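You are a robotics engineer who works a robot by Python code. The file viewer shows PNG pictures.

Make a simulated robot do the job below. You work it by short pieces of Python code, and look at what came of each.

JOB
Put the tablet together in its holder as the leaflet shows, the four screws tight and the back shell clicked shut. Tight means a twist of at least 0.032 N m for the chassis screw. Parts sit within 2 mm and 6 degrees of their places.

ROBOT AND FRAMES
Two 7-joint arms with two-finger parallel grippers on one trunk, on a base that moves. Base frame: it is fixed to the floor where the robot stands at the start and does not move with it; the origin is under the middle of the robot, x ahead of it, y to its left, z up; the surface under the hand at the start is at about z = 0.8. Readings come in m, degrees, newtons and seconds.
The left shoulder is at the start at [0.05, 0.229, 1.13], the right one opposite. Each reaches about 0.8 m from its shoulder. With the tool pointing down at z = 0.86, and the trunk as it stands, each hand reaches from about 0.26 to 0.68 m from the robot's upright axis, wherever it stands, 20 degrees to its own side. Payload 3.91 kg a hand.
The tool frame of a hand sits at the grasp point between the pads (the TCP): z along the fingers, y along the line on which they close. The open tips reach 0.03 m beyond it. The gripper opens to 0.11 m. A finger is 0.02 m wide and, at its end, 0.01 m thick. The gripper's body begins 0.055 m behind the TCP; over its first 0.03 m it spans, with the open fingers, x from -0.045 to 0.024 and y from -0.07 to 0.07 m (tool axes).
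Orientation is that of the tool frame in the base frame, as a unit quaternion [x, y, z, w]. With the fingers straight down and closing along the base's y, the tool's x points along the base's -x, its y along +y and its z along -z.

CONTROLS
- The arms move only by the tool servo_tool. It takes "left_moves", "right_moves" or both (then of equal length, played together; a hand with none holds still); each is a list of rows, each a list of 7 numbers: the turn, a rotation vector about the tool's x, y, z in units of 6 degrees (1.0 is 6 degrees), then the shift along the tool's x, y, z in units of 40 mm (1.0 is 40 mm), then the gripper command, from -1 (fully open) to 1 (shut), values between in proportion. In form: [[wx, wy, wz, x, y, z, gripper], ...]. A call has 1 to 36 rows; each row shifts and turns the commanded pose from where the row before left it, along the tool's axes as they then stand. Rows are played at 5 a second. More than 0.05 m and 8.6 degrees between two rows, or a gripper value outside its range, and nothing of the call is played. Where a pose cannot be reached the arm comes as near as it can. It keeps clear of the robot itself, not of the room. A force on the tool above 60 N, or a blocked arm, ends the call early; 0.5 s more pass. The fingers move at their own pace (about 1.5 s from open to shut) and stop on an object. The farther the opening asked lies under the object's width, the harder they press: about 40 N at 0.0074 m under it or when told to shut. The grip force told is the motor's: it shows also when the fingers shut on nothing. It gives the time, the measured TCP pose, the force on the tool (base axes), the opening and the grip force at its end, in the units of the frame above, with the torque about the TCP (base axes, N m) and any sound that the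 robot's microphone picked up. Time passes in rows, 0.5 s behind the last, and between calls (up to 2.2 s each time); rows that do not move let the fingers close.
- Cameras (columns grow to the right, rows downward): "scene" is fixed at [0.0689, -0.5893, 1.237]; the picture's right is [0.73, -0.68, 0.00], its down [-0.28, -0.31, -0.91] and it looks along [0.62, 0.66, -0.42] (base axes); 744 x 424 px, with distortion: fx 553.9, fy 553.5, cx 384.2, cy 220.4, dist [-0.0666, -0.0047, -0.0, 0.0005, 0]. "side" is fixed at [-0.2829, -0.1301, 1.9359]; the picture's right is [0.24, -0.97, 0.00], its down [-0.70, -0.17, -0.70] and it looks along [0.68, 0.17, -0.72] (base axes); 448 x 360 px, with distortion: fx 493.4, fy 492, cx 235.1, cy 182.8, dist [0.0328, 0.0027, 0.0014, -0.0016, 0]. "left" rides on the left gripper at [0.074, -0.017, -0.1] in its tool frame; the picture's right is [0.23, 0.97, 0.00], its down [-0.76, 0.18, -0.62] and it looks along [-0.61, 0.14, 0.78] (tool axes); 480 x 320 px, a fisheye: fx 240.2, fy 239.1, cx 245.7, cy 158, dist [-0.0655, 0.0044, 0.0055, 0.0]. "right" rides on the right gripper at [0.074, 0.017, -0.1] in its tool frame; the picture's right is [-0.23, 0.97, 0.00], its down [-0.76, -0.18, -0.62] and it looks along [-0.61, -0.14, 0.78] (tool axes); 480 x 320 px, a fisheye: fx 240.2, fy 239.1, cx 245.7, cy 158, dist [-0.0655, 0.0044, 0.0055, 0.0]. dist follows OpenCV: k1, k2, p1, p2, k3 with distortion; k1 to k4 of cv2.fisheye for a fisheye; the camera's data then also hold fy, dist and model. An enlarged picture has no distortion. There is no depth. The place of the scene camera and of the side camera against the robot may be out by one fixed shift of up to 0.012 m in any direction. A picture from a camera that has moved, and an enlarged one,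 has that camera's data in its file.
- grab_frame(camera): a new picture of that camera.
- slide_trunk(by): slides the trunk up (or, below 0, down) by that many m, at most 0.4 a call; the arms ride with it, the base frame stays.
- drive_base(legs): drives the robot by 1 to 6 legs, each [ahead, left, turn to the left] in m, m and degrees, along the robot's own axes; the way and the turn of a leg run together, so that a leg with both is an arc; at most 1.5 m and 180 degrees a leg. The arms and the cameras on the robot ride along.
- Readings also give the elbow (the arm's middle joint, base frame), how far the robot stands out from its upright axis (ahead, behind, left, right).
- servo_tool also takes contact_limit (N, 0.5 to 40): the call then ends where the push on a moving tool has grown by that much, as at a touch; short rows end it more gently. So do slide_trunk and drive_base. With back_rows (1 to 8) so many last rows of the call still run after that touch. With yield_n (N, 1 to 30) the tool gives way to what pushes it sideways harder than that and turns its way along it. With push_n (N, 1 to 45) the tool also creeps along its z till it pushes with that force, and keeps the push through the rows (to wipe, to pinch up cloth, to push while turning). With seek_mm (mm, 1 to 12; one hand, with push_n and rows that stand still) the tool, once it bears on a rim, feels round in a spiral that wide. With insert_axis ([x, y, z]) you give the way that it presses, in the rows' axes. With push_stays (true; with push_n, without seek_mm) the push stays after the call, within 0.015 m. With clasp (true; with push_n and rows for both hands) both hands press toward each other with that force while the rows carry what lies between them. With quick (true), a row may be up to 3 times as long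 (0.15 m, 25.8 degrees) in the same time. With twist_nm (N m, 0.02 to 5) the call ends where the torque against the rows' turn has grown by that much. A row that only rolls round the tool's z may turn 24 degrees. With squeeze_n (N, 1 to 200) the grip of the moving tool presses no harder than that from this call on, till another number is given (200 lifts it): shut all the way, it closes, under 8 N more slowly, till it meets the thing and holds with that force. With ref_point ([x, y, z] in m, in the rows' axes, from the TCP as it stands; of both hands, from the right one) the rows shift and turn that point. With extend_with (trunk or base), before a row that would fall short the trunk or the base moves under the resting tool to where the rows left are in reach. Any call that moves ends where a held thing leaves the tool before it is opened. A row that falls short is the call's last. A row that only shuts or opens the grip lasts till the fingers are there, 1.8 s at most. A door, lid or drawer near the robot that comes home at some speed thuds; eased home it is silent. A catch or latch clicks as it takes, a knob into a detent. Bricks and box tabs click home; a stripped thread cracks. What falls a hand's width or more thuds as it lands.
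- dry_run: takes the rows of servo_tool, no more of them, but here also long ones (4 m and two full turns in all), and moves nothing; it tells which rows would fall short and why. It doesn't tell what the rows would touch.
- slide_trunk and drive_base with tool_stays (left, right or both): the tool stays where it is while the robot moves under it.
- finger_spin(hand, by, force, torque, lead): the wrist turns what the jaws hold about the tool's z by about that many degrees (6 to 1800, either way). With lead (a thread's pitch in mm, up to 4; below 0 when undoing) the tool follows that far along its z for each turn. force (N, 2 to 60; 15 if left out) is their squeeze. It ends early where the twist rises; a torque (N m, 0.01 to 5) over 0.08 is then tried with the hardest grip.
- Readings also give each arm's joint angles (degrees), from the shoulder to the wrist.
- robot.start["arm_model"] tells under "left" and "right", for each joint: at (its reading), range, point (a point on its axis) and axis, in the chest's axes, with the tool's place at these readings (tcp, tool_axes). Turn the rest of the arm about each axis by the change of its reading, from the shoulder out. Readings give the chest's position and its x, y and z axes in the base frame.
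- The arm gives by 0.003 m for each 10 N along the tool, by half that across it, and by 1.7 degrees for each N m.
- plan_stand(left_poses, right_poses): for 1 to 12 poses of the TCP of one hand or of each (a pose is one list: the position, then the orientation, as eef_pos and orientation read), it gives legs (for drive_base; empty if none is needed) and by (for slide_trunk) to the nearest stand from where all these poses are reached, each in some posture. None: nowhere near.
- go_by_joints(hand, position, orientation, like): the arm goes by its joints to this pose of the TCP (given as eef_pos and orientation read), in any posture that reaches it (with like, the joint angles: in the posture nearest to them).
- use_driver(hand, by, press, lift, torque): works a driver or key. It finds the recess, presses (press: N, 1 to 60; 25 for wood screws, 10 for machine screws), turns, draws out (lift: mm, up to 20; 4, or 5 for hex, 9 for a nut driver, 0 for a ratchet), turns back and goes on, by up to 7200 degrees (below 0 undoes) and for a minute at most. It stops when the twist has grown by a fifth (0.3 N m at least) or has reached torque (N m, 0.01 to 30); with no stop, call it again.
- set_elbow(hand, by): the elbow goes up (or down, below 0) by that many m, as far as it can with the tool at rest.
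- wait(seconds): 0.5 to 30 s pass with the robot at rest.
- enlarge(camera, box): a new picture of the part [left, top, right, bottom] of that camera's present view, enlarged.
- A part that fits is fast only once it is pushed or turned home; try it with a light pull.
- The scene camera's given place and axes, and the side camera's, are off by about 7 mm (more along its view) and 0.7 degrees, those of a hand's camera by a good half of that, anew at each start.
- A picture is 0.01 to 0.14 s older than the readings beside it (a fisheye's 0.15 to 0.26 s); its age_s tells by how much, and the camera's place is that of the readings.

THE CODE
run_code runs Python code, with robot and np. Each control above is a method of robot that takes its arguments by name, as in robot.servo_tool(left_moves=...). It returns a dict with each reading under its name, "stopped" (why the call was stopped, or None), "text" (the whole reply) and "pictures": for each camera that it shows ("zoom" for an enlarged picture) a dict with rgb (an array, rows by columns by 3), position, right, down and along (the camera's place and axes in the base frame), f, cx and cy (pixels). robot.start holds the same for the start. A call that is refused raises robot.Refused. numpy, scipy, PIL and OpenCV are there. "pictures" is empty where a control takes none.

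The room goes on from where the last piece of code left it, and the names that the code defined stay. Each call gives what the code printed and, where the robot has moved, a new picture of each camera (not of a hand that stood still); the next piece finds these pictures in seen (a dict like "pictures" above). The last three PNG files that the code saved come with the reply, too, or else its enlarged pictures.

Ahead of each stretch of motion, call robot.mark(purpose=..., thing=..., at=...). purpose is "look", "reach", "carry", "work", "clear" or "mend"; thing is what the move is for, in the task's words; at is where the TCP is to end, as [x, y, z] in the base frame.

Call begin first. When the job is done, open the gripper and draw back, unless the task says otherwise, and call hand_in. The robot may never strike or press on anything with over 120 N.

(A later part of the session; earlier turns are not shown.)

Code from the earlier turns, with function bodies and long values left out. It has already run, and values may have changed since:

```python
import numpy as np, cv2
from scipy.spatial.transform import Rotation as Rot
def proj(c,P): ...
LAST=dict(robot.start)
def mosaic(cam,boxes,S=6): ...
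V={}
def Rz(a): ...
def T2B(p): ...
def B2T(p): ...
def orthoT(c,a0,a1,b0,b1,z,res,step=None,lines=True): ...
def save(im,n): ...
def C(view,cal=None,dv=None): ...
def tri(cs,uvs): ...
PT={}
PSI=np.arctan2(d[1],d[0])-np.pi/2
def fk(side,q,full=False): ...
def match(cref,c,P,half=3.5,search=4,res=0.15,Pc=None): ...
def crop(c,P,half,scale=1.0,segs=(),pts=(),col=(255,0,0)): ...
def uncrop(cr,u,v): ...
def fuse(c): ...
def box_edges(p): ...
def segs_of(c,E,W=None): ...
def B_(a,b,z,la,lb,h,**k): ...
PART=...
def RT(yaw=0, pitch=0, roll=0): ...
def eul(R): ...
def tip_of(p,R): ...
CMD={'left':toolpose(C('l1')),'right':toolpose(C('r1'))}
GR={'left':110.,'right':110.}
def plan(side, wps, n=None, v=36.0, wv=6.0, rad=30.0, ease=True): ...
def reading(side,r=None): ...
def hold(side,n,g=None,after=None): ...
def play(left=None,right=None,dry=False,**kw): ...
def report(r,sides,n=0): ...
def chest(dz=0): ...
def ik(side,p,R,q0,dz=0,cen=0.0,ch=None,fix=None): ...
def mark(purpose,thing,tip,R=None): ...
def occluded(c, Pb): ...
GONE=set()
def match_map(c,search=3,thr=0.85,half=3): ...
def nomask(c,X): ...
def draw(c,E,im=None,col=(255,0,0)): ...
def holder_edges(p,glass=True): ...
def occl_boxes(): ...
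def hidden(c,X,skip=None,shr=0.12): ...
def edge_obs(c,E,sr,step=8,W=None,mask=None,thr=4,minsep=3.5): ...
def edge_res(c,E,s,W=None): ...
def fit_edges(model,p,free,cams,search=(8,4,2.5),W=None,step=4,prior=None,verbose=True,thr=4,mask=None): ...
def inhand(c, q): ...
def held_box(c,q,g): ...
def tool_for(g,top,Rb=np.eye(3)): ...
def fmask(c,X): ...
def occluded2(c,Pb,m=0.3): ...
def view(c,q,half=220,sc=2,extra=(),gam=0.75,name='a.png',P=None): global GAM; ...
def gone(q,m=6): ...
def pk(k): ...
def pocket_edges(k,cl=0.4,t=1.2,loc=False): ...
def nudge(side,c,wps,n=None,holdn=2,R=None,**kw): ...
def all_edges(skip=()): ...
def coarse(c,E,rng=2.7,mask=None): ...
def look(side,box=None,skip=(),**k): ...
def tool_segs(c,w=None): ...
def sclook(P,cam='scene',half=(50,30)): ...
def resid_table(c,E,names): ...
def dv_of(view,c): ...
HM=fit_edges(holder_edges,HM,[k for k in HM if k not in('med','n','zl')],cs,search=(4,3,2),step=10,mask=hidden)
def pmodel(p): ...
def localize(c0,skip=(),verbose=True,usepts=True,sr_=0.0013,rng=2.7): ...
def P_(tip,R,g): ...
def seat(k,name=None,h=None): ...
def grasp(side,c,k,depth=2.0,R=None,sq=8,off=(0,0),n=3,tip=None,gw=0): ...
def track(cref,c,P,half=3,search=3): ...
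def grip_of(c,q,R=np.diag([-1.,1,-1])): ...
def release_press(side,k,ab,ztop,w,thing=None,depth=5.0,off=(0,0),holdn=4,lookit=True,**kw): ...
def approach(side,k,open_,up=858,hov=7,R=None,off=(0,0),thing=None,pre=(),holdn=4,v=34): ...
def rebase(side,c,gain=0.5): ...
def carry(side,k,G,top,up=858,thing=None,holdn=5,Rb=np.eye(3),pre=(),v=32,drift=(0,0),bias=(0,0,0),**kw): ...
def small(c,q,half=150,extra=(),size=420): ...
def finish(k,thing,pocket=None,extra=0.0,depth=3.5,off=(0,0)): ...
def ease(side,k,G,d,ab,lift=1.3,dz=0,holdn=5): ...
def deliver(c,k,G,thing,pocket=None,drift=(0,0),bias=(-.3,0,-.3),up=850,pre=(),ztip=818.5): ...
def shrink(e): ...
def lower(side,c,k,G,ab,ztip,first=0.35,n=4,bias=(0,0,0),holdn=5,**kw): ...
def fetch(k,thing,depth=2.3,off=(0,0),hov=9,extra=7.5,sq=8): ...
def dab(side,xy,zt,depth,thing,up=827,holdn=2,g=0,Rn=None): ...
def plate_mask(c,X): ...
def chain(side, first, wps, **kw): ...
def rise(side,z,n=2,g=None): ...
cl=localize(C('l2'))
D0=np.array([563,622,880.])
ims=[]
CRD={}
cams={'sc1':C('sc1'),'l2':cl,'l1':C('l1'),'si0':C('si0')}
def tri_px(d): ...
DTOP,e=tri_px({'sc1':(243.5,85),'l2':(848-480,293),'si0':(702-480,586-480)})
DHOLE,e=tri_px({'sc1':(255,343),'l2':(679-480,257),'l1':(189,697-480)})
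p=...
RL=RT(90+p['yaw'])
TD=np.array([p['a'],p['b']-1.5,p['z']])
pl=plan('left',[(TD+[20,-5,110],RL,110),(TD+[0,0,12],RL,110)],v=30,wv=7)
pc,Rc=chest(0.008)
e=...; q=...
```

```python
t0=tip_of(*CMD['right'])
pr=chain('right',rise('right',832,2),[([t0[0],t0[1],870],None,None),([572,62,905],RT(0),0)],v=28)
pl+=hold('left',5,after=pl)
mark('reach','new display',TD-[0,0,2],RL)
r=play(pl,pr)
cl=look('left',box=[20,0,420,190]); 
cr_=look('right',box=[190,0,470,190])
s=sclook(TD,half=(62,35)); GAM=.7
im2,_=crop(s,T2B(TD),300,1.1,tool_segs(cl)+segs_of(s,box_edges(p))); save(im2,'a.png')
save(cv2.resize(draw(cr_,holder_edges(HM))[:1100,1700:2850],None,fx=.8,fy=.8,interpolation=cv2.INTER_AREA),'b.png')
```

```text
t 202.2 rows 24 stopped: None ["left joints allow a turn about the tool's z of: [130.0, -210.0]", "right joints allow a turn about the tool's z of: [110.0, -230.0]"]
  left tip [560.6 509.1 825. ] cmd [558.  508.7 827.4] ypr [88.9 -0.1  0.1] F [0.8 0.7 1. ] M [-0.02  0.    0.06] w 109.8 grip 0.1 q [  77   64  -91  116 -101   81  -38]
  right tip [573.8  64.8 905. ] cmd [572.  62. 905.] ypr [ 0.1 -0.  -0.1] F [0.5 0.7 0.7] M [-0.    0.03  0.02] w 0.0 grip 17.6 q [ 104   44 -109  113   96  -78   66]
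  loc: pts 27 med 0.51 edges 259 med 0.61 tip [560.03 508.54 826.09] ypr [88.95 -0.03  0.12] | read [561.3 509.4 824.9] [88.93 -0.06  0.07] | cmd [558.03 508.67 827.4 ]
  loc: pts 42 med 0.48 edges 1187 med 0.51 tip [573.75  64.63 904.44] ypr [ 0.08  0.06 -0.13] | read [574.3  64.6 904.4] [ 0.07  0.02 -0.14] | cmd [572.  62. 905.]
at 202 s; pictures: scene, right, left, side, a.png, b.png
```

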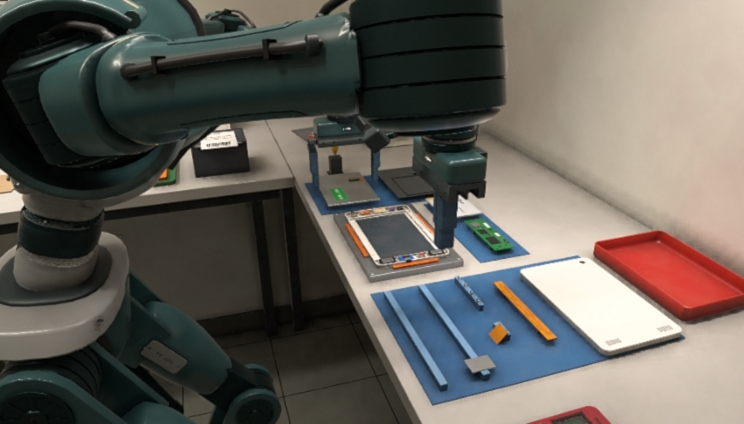

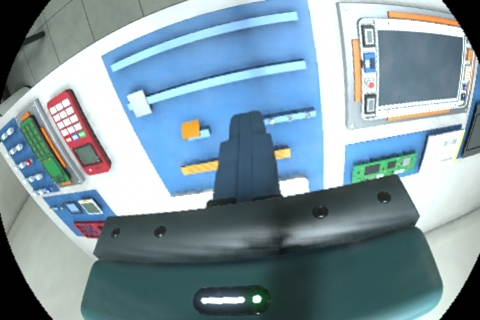

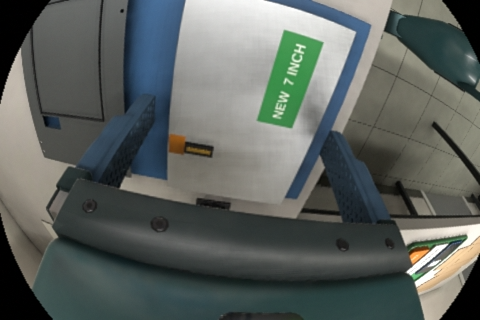

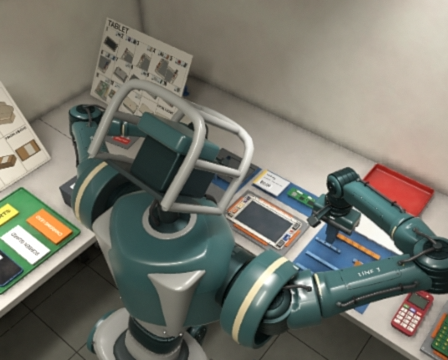

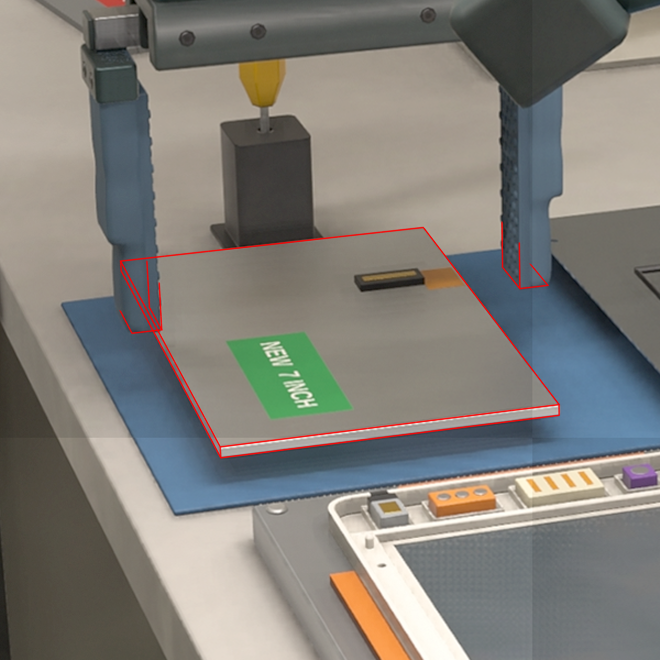

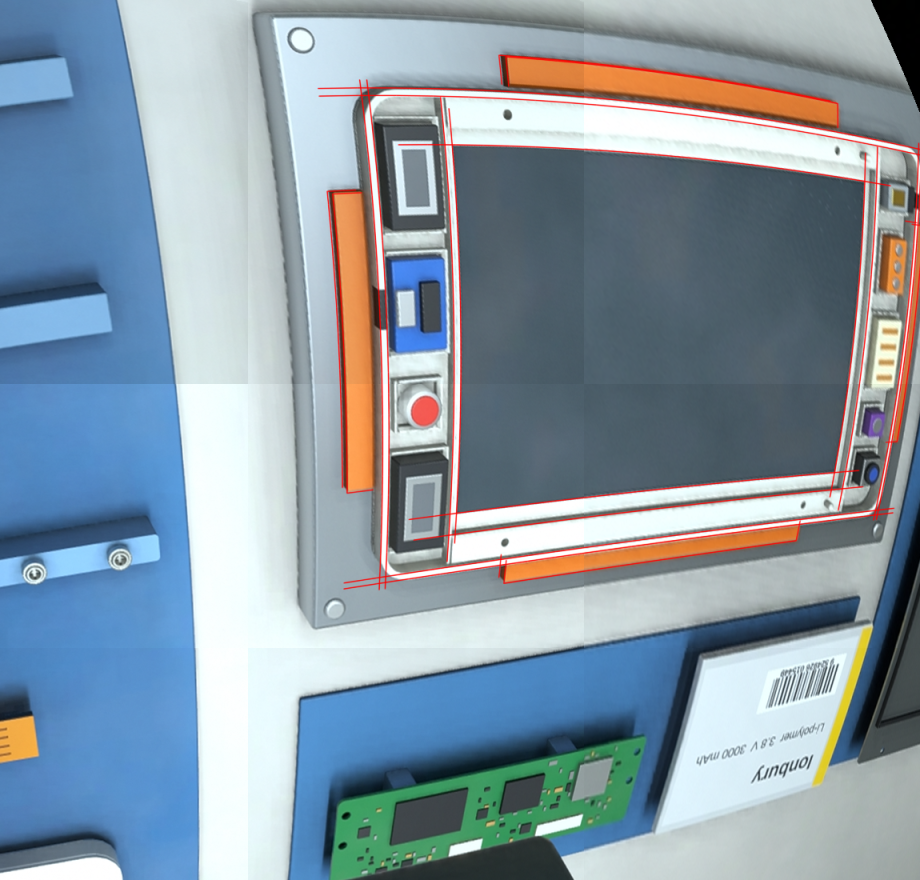

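```python
s=C(mosaic('scene',[[330,195,465,275]])); c1=C('sc1')
HOLE0={n:B2T(PT[n]) for n in('hNL','hNR','hFL','hFR')}
for n in('rvNL','rvNR','rvFR','hNL','hNR','hFL','hFR'):
    P=B2T(PT[n]); m=match(c1,s,P,half=2.2,search=1.5,res=0.08); m2=match(C('r2'),cr_,P,half=2.2,search=1.5,res=0.08); print(n,P.round(2),None if m is None else (round(m[0],2),m[2].round(2)),None if m2 is None else (round(m2[0],2),m2[2].round(2)))
p=PART['disp']; e=np.array([p['a'],p['b']-1])-cl['tip'][:2]; d=shrink(e)-e
rebase('left',cl); t=np.array([p['a']+d[0],p['b']-1+d[1],p['z']-2.0])
pl=plan('left',[(t+[0,0,6],RL,None),(t,RL,None)],n=5,rad=2); pl+=hold('left',4,after=pl)
r=play(pl); cl=look('left',box=[20,0,420,190])
s=sclook(TD,half=(62,35))
ims=[crop(s,T2B([p['a']+sg*55,p['b'],815]),50,4,tool_segs(cl))[0] for sg in(-1,1)]; save(np.hstack(ims),'a.png')
```

```text
rvNL [512.41 393.66 812.21] (0.98, array([0.24, 0.06], dtype=float32)) None
rvNR [512.58 173.81 812.17] (0.99, array([-0.08, -0.15], dtype=float32)) (0.99, array([-0.23,  0.27], dtype=float32))
rvFR [652.73 174.02 812.17] (1.0, array([ 0.01, -0.03], dtype=float32)) (0.54, array([0.92, 0.14], dtype=float32))
hNL [527.99 341.56 816.49] (1.0, array([ 0.37, -0.16], dtype=float32)) (0.99, array([ 0.01, -0.18], dtype=float32))
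hNR [527.94 221.78 816.31] (1.0, array([ 0.29, -0.49], dtype=float32)) (1.0, array([ 0.21, -0.11], dtype=float32))
hFL [637.1  341.61 816.6 ] (1.0, array([ 0.23, -0.3 ], dtype=float32)) (0.98, array([0.06, 0.17], dtype=float32))
hFR [637.   221.61 816.55] (0.23, array([ 0.8 , -0.99], dtype=float32)) (1.0, array([0.27, 0.02], dtype=float32))
t 204.1 rows 9 stopped: None ["left joints allow a turn about the tool's z of: [130.0, -210.0]"]
  left tip [557.  508.1 813.4] cmd [558.8 508.9 813.4] ypr [88.9 -0.1  0.1] F [0.4 1.1 0.7] M [ 0.03 -0.01  0.01] w 109.8 grip 0.0 q [  76   64  -92  115 -102   80  -38]
  loc: pts 28 med 0.69 edges 231 med 0.74 tip [557.54 508.07 814.93] ypr [88.94 -0.02  0.13] | read [558.  509.1 813.9] [88.9  -0.13  0.12] | cmd [558.78 508.92 813.4 ]
at 204 s; pictures: scene, left, side, a.png
```

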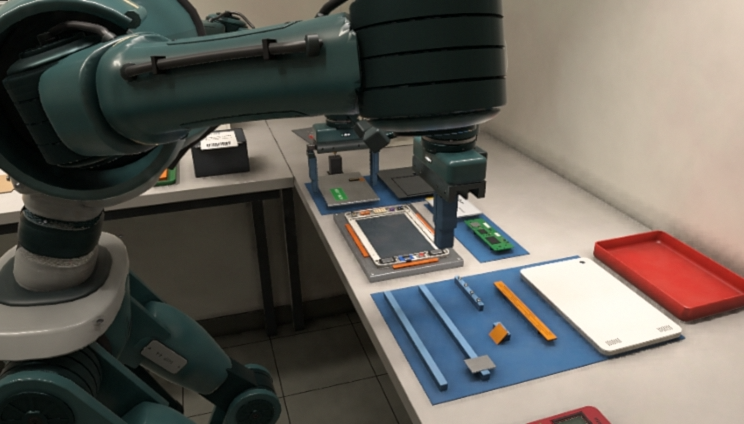

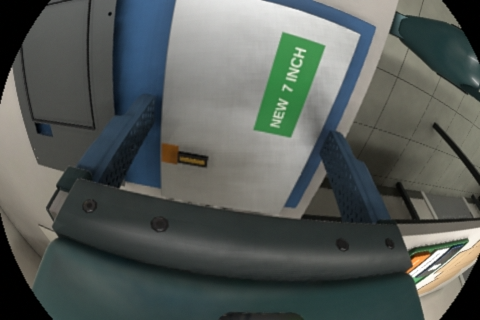

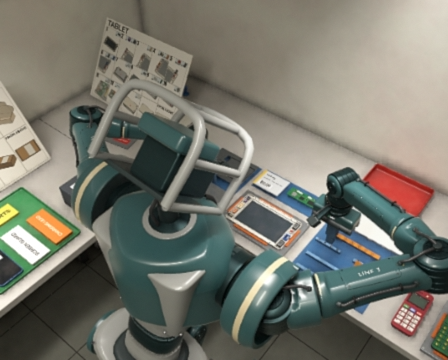

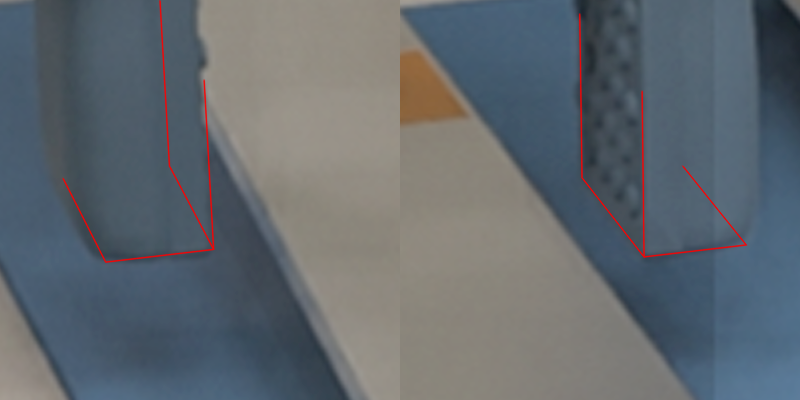

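```python
HM['fa']+=0.27; HM['fb']-=0.28; FA,FB=HM['fa'],HM['fb']
for n,X in PT.items():
    P=B2T(X)
    if abs(P[0]-FA)<62 and abs(P[1]-FB)<102 and P[2]>812.6: GONE.add(n)
rebase('left',cl,0); t0=cl['tip']; R=CMD['left'][1]
pl=[P_(t0+[.3,.3,-.9],R,110),P_(t0+[.4,.5,-1.6],R,110)]; pl+=hold('left',1,after=pl); pl+=hold('left',1,0,after=pl); pl+=hold('left',3,after=pl)
r=play(pl,squeeze_n=12); ch=cl
DISP_PTS=[n for n,X in PT.items() if abs(B2T(X)[0]-p['a'])<54 and abs(B2T(X)[1]-p['b'])<81 and X[2]>0.813]
gone(p); cl=look('left',box=[20,0,420,190],skip=['disp'])
s=sclook(TD,half=(62,35))
q=fit_edges(box_edges,p,['a','b','yaw'],[cl,s],search=(8,4,3),mask=fmask,step=8)
G=inhand(cl,q); print(G['t'],Rot.from_matrix(G['R']).as_euler('ZYX',degrees=True))
ims=[crop(s,T2B([p['a']+sg*52,p['b'],815]),50,4,tool_segs(cl))[0] for sg in(-1,1)]; save(np.hstack(ims),'a.png')
```

```text
t 206.4 rows 7 stopped: None ["left joints allow a turn about the tool's z of: [130.0, -210.0]"]
  left tip [558.  507.9 811.7] cmd [557.9 508.6 813.3] ypr [88.9 -0.1  0.1] F [0.  0.  0.6] M [ 0.01 -0.    0.  ] w 100.7 grip 10.0 q [  75   64  -92  115 -102   79  -38]
  loc: pts 8 med 0.25 edges 80 med 0.15 tip [558.42 509.12 812.28] ypr [88.84 -0.07  0.06] | read [559.1 509.1 812.2] [88.82 -0.06  0.12] | cmd [557.94 508.57 813.33]
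{'a': 558.37, 'b': 510.42, 'yaw': -1.25, 'med': 0.18, 'n': 223}
[-1.304   0.0794 -3.1229] [-89.9137   0.0649 179.9296]
at 206 s; pictures: scene, left, side, a.png
```

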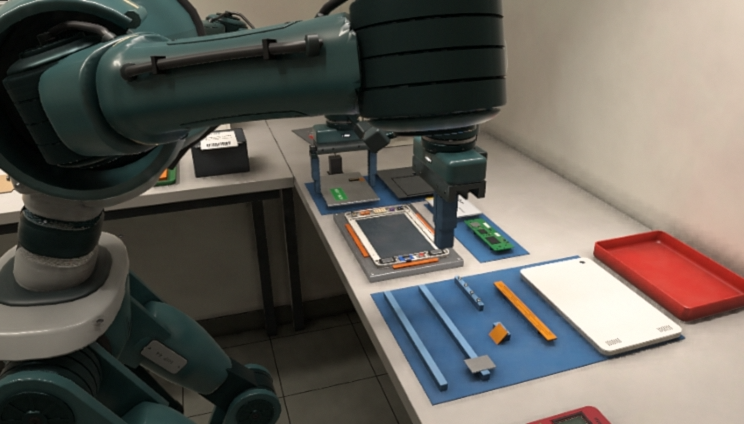

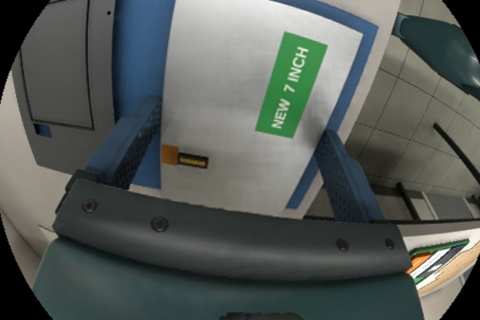

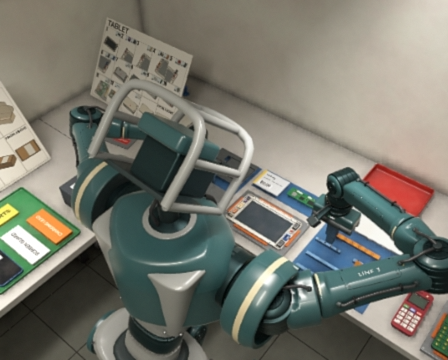

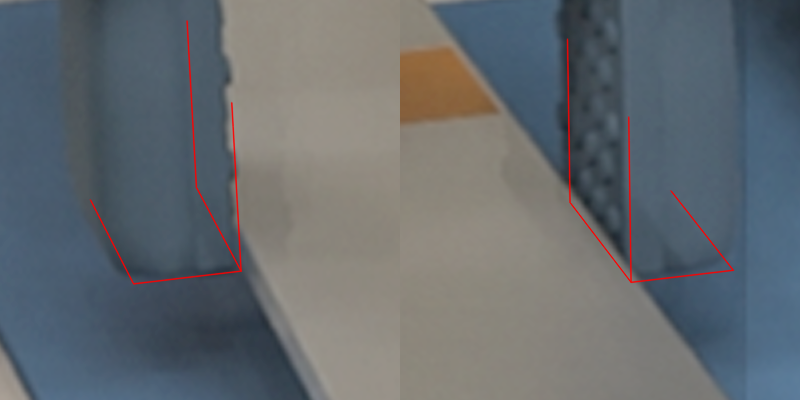

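```python
PART['disp']=q; q['held']=1; G['t'][2]=-2.75; G['t'][1]=0; rebase('left',cl); t0=cl['tip']
tip,R=tool_for(G,[FA,FB,826.5]); print(tip,eul(R)); mark('carry','new display',tip-[0,0,5],R)
pl=chain('left',rise('left',822,2),[([t0[0],t0[1],858],None,None),([tip[0],tip[1],858],R,None),(tip,R,None)],v=26); pl+=hold('left',5,after=pl)
r=play(pl)
cl=look('left',box=[20,0,420,190])
cr_=look('right',box=[310,0,470,130]); s=sclook([FA,FB,818],half=(68,42))
hb=held_box(cl,q,G); print({k:round(hb[k],2) for k in('a','b','z','yaw','pitch','roll')},FA,FB)
for cc in([cl],[cr_,s],[cl,cr_,s]): f=fit_edges(box_edges,hb,['a','b','z','yaw','pitch','roll'],cc,search=(8,4,3),mask=lambda c,X:fmask(c,X),step=8,prior=dict(z=.3,pitch=.1,roll=.1))
save(cv2.resize(draw(cl,box_edges(f),draw(cl,holder_edges(HM,False),col=(0,255,0)))[:1250,450:2250],None,fx=.7,fy=.7,interpolation=cv2.INTER_AREA),'a.png')
```

```text
[582.9176 282.2208 823.7484] [90.0863 -0.0705  0.0648]
t 210.7 rows 21 stopped: None ["left joints allow a turn about the tool's z of: [160.0, -200.0]"]
  left tip [582.9 281.5 824. ] cmd [582.9 282.2 823.7] ypr [90.4 -0.1  0.2] F [ 0.1  0.5 -0.8] M [-0.02  0.    0.  ] w 100.7 grip 10.1 q [  77   24  -91  100 -103   86  -12]
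  loc: pts 16 med 0.21 edges 274 med 0.62 tip [581.9  281.47 824.42] ypr [90.35 -0.14  0.12] | read [582.8 282.5 823.6] [90.44 -0.23  0.18] | cmd [582.92 282.22 823.75]
  loc: pts 3 med 0.20 edges 594 med 0.32 tip [573.84  64.39 904.11] ypr [ 0.07  0.   -0.07] | read [574.3  64.6 904.3] [ 0.02  0.02 -0.14] | cmd [572.  62. 905.]
{'a': np.float64(581.89), 'b': np.float64(282.77), 'z': np.float64(827.17), 'yaw': np.float64(0.27), 'pitch': np.float64(0.06), 'roll': np.float64(0.07)} 582.9187315002677 283.52141884614144
{'a': 581.66, 'b': 282.79, 'z': 827.31, 'yaw': 0.36, 'pitch': 0.06, 'roll': 1.11, 'med': 0.32, 'n': 135}
{'a': 581.39, 'b': 282.29, 'z': 827.81, 'yaw': 0.49, 'pitch': 0.23, 'roll': 0.59, 'med': 0.22, 'n': 419}
{'a': 581.54, 'b': 282.81, 'z': 827.45, 'yaw': 0.39, 'pitch': 0.01, 'roll': 0.63, 'med': 0.56, 'n': 547}
at 211 s; pictures: scene, left, side, a.png
```

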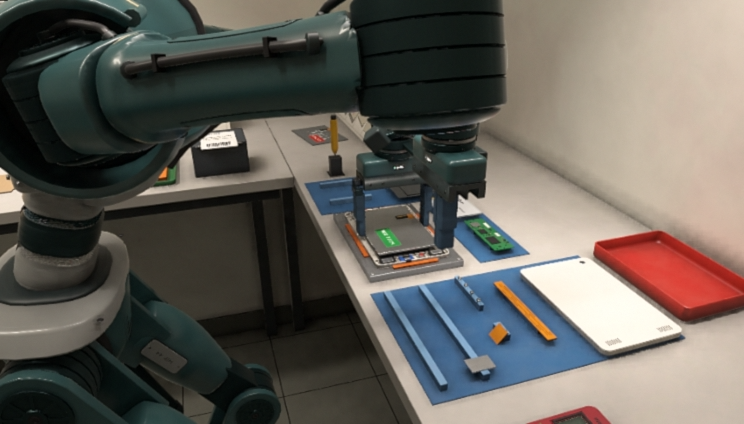

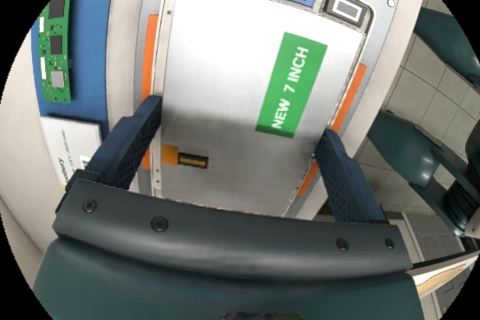

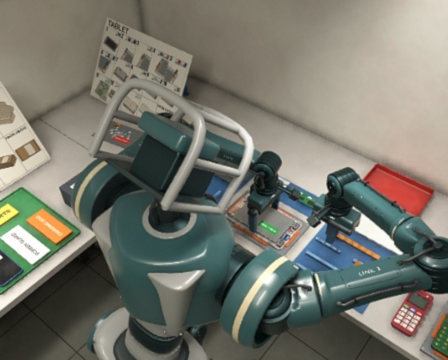

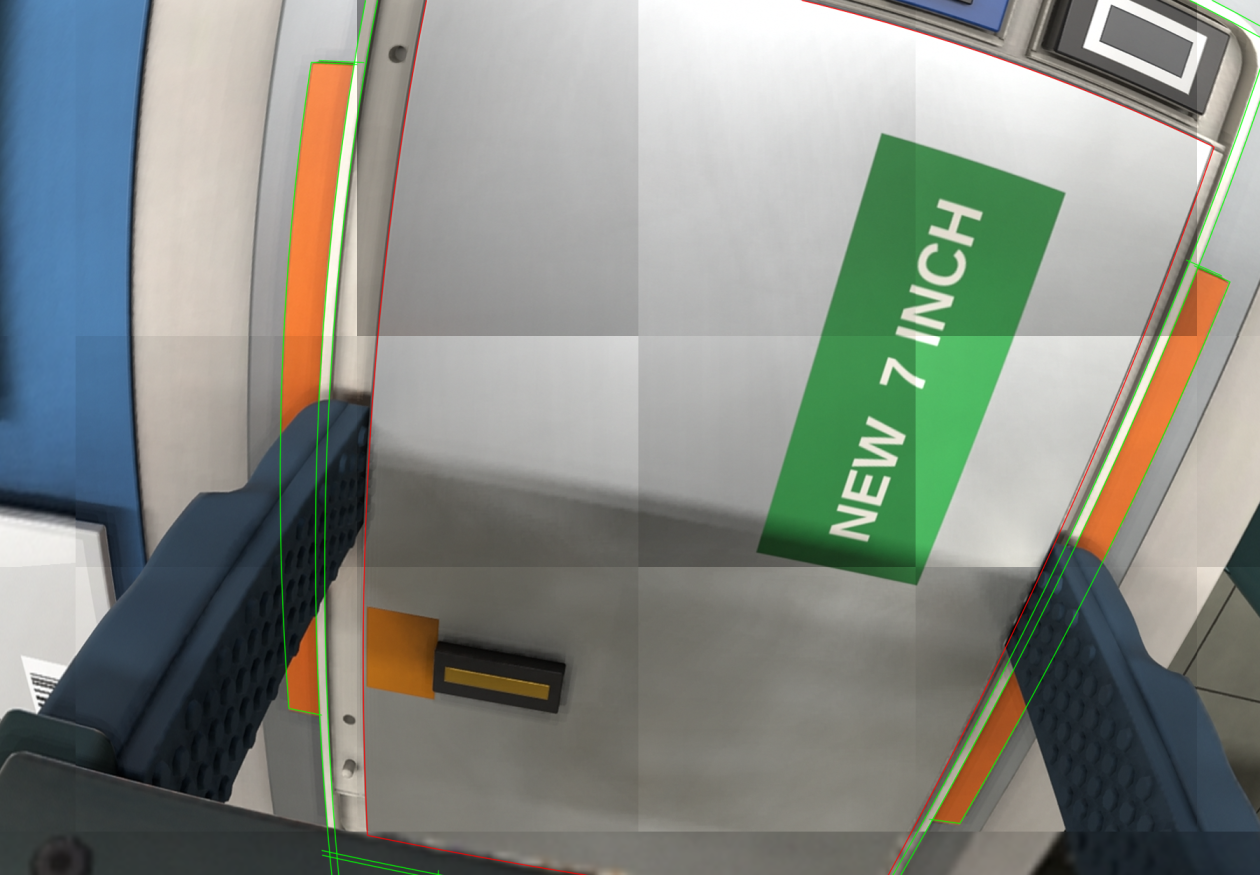

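```python
def move_part(side,c,cur,tgt,dz,dyaw=0,droll=0,dpitch=0,n=4,holdn=5,shr=True,**kw):
    # shift by what the part is off, turn about the tip
    e=np.array(tgt[:2])-np.array(cur[:2]); d=np.r_[shrink(e) if shr else e,0]; rebase(side,c,0); t0=c['tip']
    R=Rz(PSI)@Rot.from_euler('ZYX',[dyaw,dpitch,droll],degrees=True).as_matrix()@Rz(PSI).T@CMD[side][1]
    pr=plan(side,[(t0+d+[0,0,dz*.35],R,None),(t0+d+[0,0,dz],R,None)],n=n,rad=1.5); pr+=hold(side,holdn,after=pr)
    return play(**{side:pr},**kw)
LB=[20,0,420,190]
def meas(k,G,free=('a','b','z','yaw','roll'),useR=True):
    global cl,cr_,s
    cl=look('left',box=LB); cs=[cl]; hb=held_box(cl,PART[k],G); print('  model',{k:round(hb[k],2) for k in('a','b','z','yaw','pitch','roll')})
    s=sclook([FA,FB,818],half=(68,42)); oth=[s]
    if useR:
        m=fuse(mosaic('right',[[310,0,470,130]])); cr_={**cr_,'rgb':m['rgb'],'ok':m['ok']}; oth.append(cr_)
    pri=dict(z=.2,pitch=.05,roll=.1)
    f1=fit_edges(box_edges,hb,['a','b','yaw'],[cl],search=(6,4,3),mask=fmask,step=8)
    f=fit_edges(box_edges,hb,list(free),[cl]+oth,search=(6,4,3),mask=fmask,step=8,prior=pri)
    return hb,f1,f
r=move_part('left',cl,(581.65,282.7),(FA,FB),819.3-cl['tip'][2],dyaw=-0.3,droll=-0.25)
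hb,f1,f=meas('disp',G); print(FA,FB)
ims=[crop(s,T2B([FA+u,FB+v,818]),45,4,segs_of(s,box_edges(f)))[0] for u,v in((-50,-77),(50,-77),(-50,77),(50,77))]; save(np.hstack(ims),'a.png')
```

```text
t 212.6 rows 9 stopped: None ["left joints allow a turn about the tool's z of: [160.0, -200.0]"]
  left tip [584.8 281.5 820. ] cmd [582.7 282.  819.3] ypr [90.   0.3  0.4] F [ 0.1 -0.2 -0.1] M [ 0.02 -0.01 -0.04] w 100.7 grip 10.3 q [  76   24  -91  100 -103   86  -13]
  loc: pts 15 med 0.29 edges 281 med 0.58 tip [584.32 281.67 819.7 ] ypr [89.94  0.2   0.29] | read [585.  282.  820.3] [89.98  0.23  0.4 ] | cmd [582.66 281.96 819.3 ]
  model {'a': np.float64(584.34), 'b': np.float64(282.99), 'z': np.float64(822.44), 'yaw': np.float64(-0.15), 'pitch': np.float64(0.22), 'roll': np.float64(-0.27)}
{'a': 584.31, 'b': 283.04, 'yaw': -0.09, 'med': 0.1, 'n': 120}
{'a': 584.21, 'b': 283.01, 'z': 822.34, 'yaw': -0.14, 'roll': -0.16, 'med': 0.35, 'n': 528}
582.9187315002677 283.52141884614144
at 213 s; pictures: scene, left, side, a.png
```

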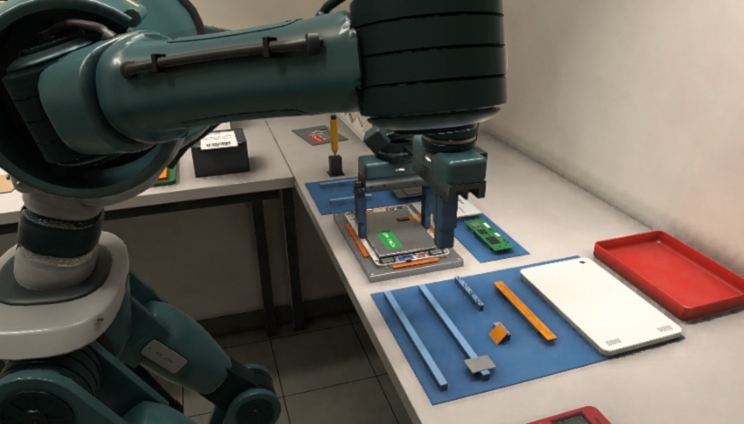

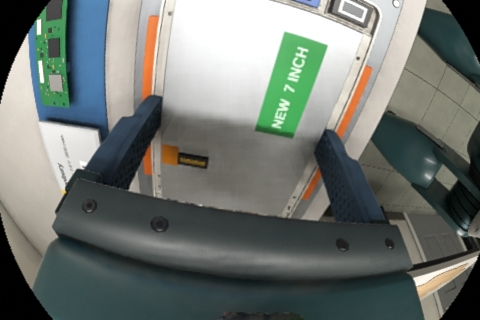

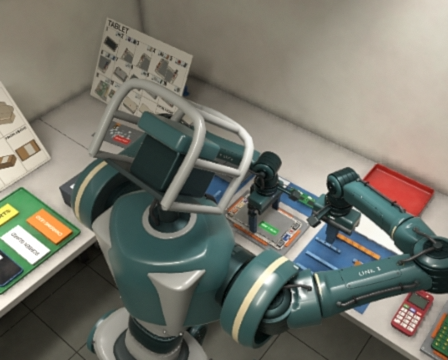

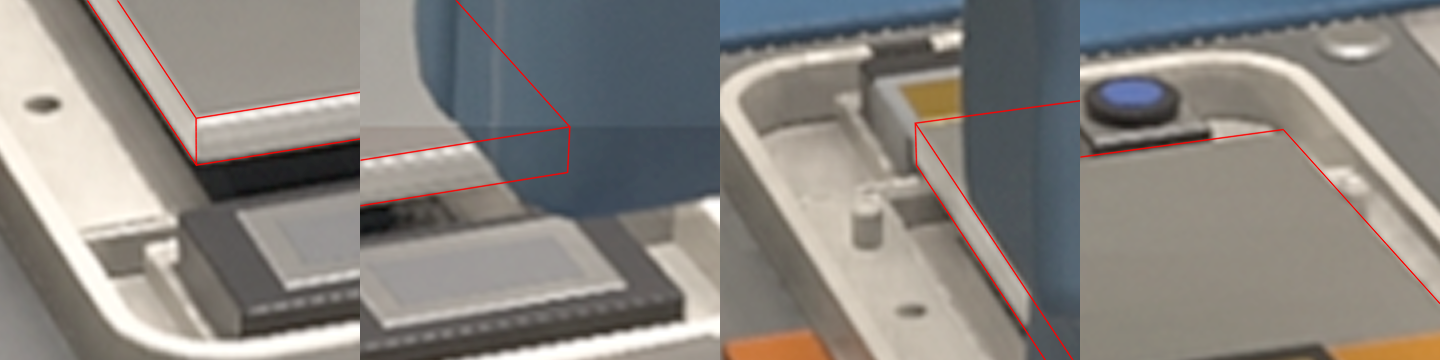

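```python
def step(side,d,n=2,holdn=4,dR=None,**kw):
    t0=tip_of(*CMD[side]); R0=CMD[side][1]; g=GR[side]; d=np.array(d,float); pr=[]
    for i in range(1,n+1):
        R=R0 if dR is None else Rz(PSI)@Rot.from_euler('ZYX',np.array(dR)*i/n,degrees=True).as_matrix()@Rz(PSI).T@R0
        pr.append(P_(t0+d*[min(1,1.5*i/n),min(1,1.5*i/n),i/n],R,g))
    pr+=hold(side,holdn,after=pr); return play(**{side:pr},**kw)
r=step('left',(-1.2,0.5,-0.7),n=3)
hb,f1,f=meas('disp',G); save(np.zeros((8,8,3),np.uint8),'a.png')
```

```text
t 214.1 rows 7 stopped: None ["left joints allow a turn about the tool's z of: [160.0, -200.0]"]
  left tip [583.  281.8 818.6] cmd [581.5 282.5 818.6] ypr [89.9  0.4  0.1] F [ 1.  -0.7  1.4] M [-0.04 -0.13 -0.03] w 100.7 grip 10.9 q [  76   24  -91  100 -103   86  -13]
  loc: pts 16 med 0.35 edges 249 med 0.56 tip [582.94 282.19 819.13] ypr [89.84  0.26  0.03] | read [583.5 282.2 818.7] [89.86  0.3   0.09] | cmd [581.46 282.46 818.6 ]
  model {'a': np.float64(582.94), 'b': np.float64(283.51), 'z': np.float64(821.88), 'yaw': np.float64(-0.24), 'pitch': np.float64(-0.04), 'roll': np.float64(-0.33)}
{'a': 582.93, 'b': 283.56, 'yaw': -0.18, 'med': 0.22, 'n': 122}
{'a': 582.75, 'b': 283.55, 'z': 821.7, 'yaw': -0.19, 'roll': -0.24, 'med': 0.39, 'n': 538}
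at 214 s; pictures: scene, side, a.png
```

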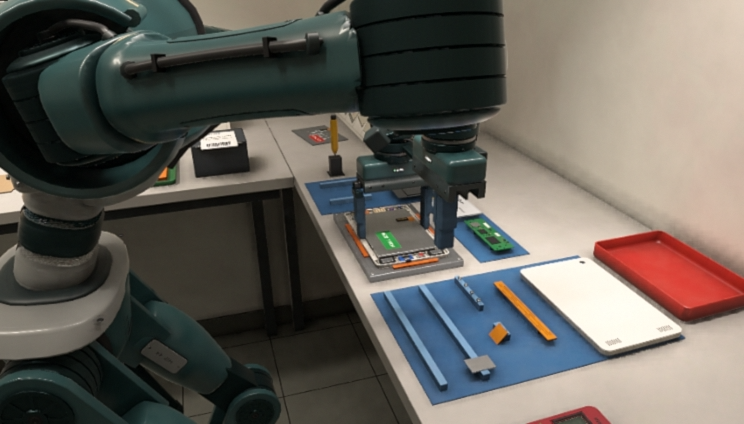

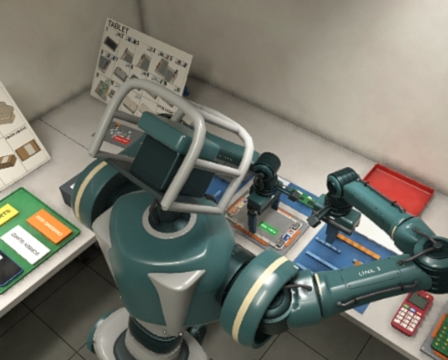

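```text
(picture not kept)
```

```python
pl=hold('left',1,104.5); pl+=hold('left',3,after=pl)
r=play(pl)
cl=look('left',box=LB); s=sclook([FA,FB,818],half=(68,42)); m=fuse(mosaic('right',[[310,0,470,130]])); cr_={**cr_,'rgb':m['rgb'],'ok':m['ok']}
d={**PART['disp'],'a':FA,'b':FB,'z':816.6,'yaw':0,'pitch':0,'roll':0,'toponly':1}
f=fit_edges(box_edges,d,['a','b','z','yaw','pitch','roll'],[cl,cr_,s],search=(6,4,3),mask=fmask,step=8)
ims=[crop(s,T2B([FA+u,FB+v,817]),45,4,segs_of(s,box_edges(d)))[0] for u,v in((-50,-77),(50,-60),(-50,77),(50,77))]; save(np.hstack(ims),'a.png')
```

```text
t 215.1 rows 4 stopped: None ["left joints allow a turn about the tool's z of: [160.0, -200.0]"]
  left tip [582.6 282.1 818.6] cmd [581.5 282.5 818.6] ypr [89.9  0.3  0. ] F [ 1.8 -0.8  2.1] M [-0.02 -0.05 -0.05] w 104.3 grip 0.0 q [  76   24  -91  100 -103   86  -13]
  loc: pts 15 med 0.30 edges 335 med 0.77 tip [582.49 282.4  819.2 ] ypr [89.88  0.28 -0.01] | read [582.7 283.2 818.4] [89.88  0.26  0.03] | cmd [581.46 282.46 818.6 ]
{'a': 582.73, 'b': 283.23, 'z': 816.62, 'yaw': -0.1, 'pitch': -0.03, 'roll': 0.39, 'med': 0.48, 'n': 433}
at 215 s; pictures: scene, left, side, a.png
```

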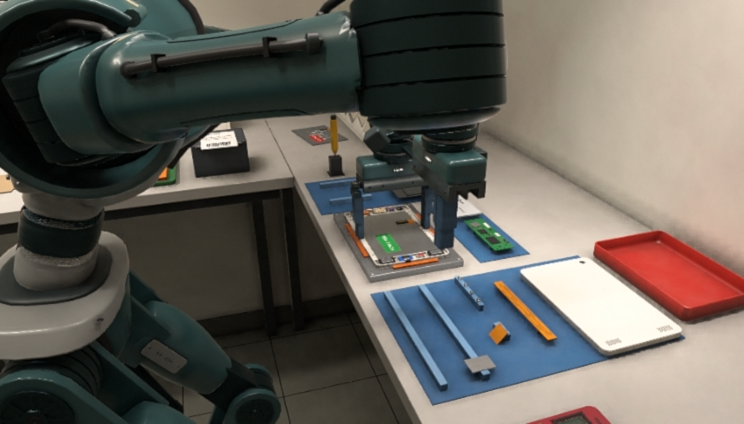

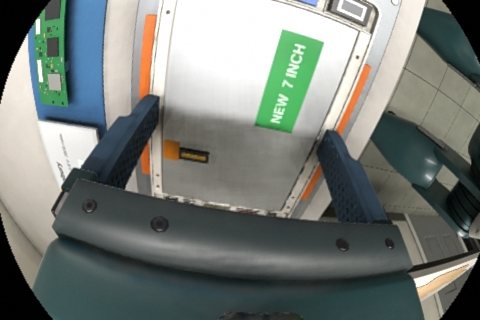

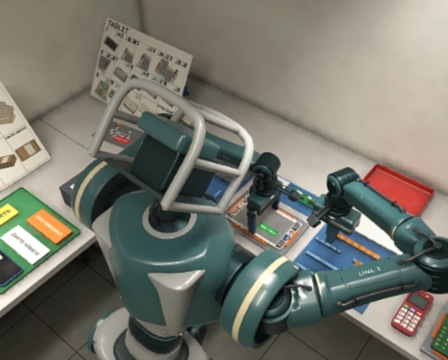

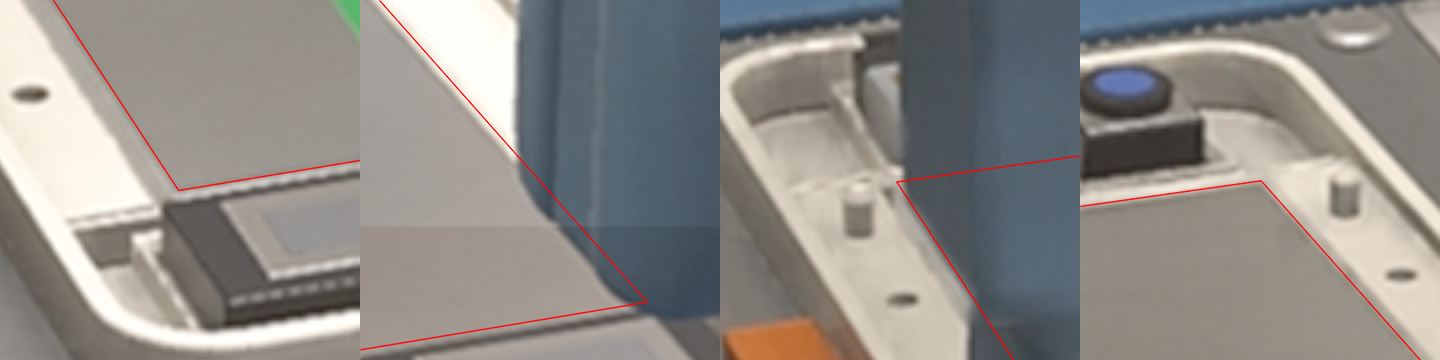

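```python
R=CMD['left'][1]; t0=tip_of(*CMD['left']); mark('work','new display',[FA,FB,817],R)
pl=[P_(t0+[0,0,2.5],R,104.5),P_(t0+[0,0,5],R,104.5),P_(t0+[0,0,5],R,72)]+[P_([t0[0]+.5,t0[1],z],R,72) for z in(820,817,814.2,812)]; pl+=hold('left',4,after=pl)
r=play(pl); cl=look('left',box=LB)
ch=PART['chas']; rim=B_(702.6,482.5,814.2,78.5,98.5,1.5,toponly=1)
cs=[C(v) for v in('sc1','sc0','l0','l1','r3','r4')]+[localize(C('l2'),verbose=False)]
ch=fit_edges(box_edges,{**ch,'h':.8,'z':812.4,'toponly':1},['a','b','z','la','lb','yaw'],cs,search=(5,3,2),step=8,mask=lambda c,X:hidden(c,X,skip='chas'))
rim=fit_edges(box_edges,rim,['a','b','z','la','lb','yaw'],cs,search=(8,5,3,2),step=8,mask=lambda c,X:hidden(c,X,skip='chas'))
save(np.hstack([orthoT(cs[-1],640,765,425,595,812.4,0.2,10,lines=False),crop(C('sc1'),T2B([665,434,813]),70,4.465)[0][:625]]),'a.png')
```

```text
t 220.0 rows 11 stopped: None ["left joints allow a turn about the tool's z of: [160.0, -190.0]"]
  left tip [584.4 281.3 816.5] cmd [582.  282.5 812. ] ypr [90.   0.2 -0.1] F [0.  1.2 9.9] M [ 0.06  0.09 -0.02] w 72.2 grip 1.4 q [  76   24  -91  100 -104   85  -13]
  loc: pts 16 med 0.31 edges 334 med 1.05 tip [584.41 281.48 817.  ] ypr [90.02  0.02 -0.19] | read [585.  282.4 816.5] [89.93  0.13 -0.13] | cmd [581.96 282.46 812.  ]
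{'a': 703.17, 'b': 509.02, 'z': 812.2, 'la': 116.66, 'lb': 158.79, 'yaw': -0.1, 'med': 0.31, 'n': 670}
{'a': 703.29, 'b': 482.9, 'z': 813.18, 'la': 79.29, 'lb': 96.91, 'yaw': -0.08, 'med': 0.22, 'n': 410}
at 220 s; pictures: scene, left, side, a.png
```

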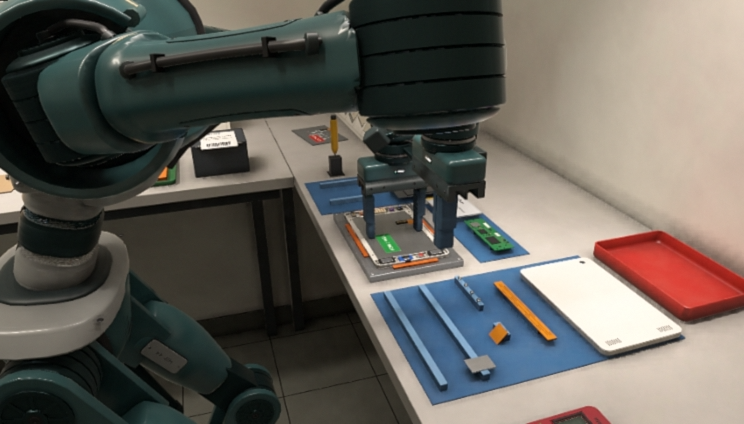

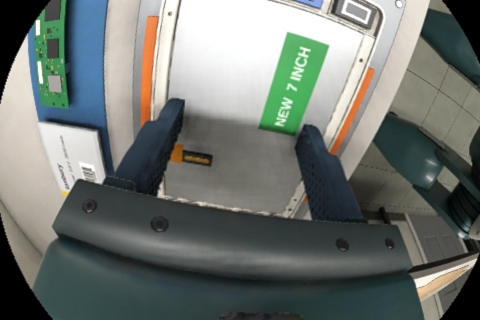

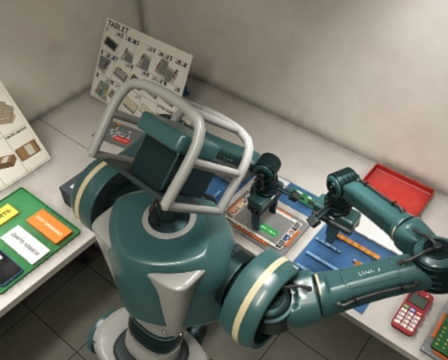

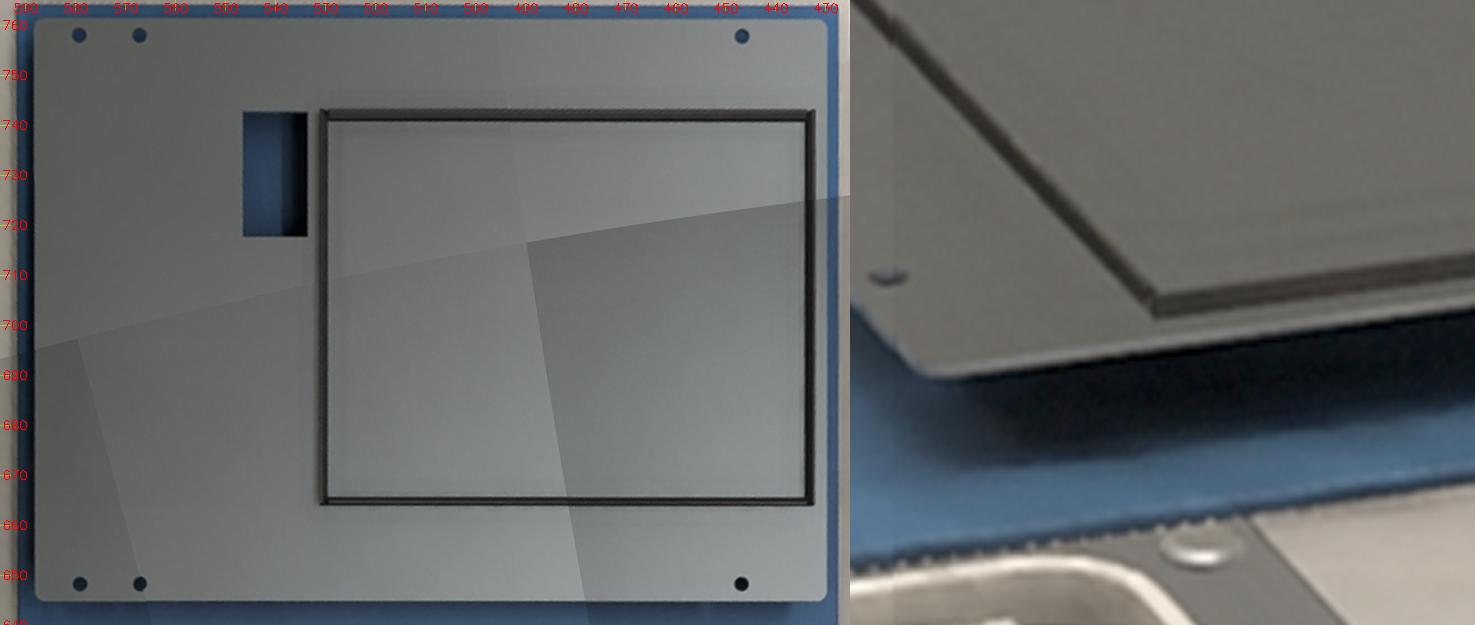

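```python
GLASS=False
PART['disp'].update(a=FA,b=FB,z=816.7,yaw=0,pitch=0,roll=0,held=0,noloc=1)
ch.update(la=116.2,lb=158.6,h=0.6,name='chas'); PART['chas']=ch
RL=RT(90+ch['yaw']); TC=np.array([703.2,507,812.3]); t0=tip_of(*CMD['left'])
pl=chain('left',rise('left',826,2),[([t0[0],t0[1],862],None,None),([TC[0],TC[1],862],RL,87),(TC+[0,0,9],RL,87)],v=30); pl+=hold('left',5,after=pl)
mark('reach','chassis',TC,RL)
r=play(pl); cl=look('left',box=LB)
save(cv2.resize(draw(cl,np.vstack([box_edges(ch),box_edges(rim)]))[:1250,450:2250],None,fx=.6,fy=.6,interpolation=cv2.INTER_AREA),'a.png')
```

```text
t 224.1 rows 20 stopped: None ["left joints allow a turn about the tool's z of: [110.0, -230.0]"]
  left tip [705.2 507.3 820.6] cmd [703.2 507.  821.3] ypr [89.9  0.1  0.5] F [ 0.3 -0.1  1.1] M [ 0.01 -0.    0.03] w 87.4 grip 0.0 q [ 78  43 -88  77 -97  82 -55]
  loc: pts 8 med 3.37 edges 104 med 0.19 tip [704.94 506.96 820.58] ypr [89.71  0.18  0.34] | read [704.7 507.1 820.4] [89.84  0.15  0.43] | cmd [703.2 507.  821.3]
at 224 s; pictures: scene, left, side, a.png
```

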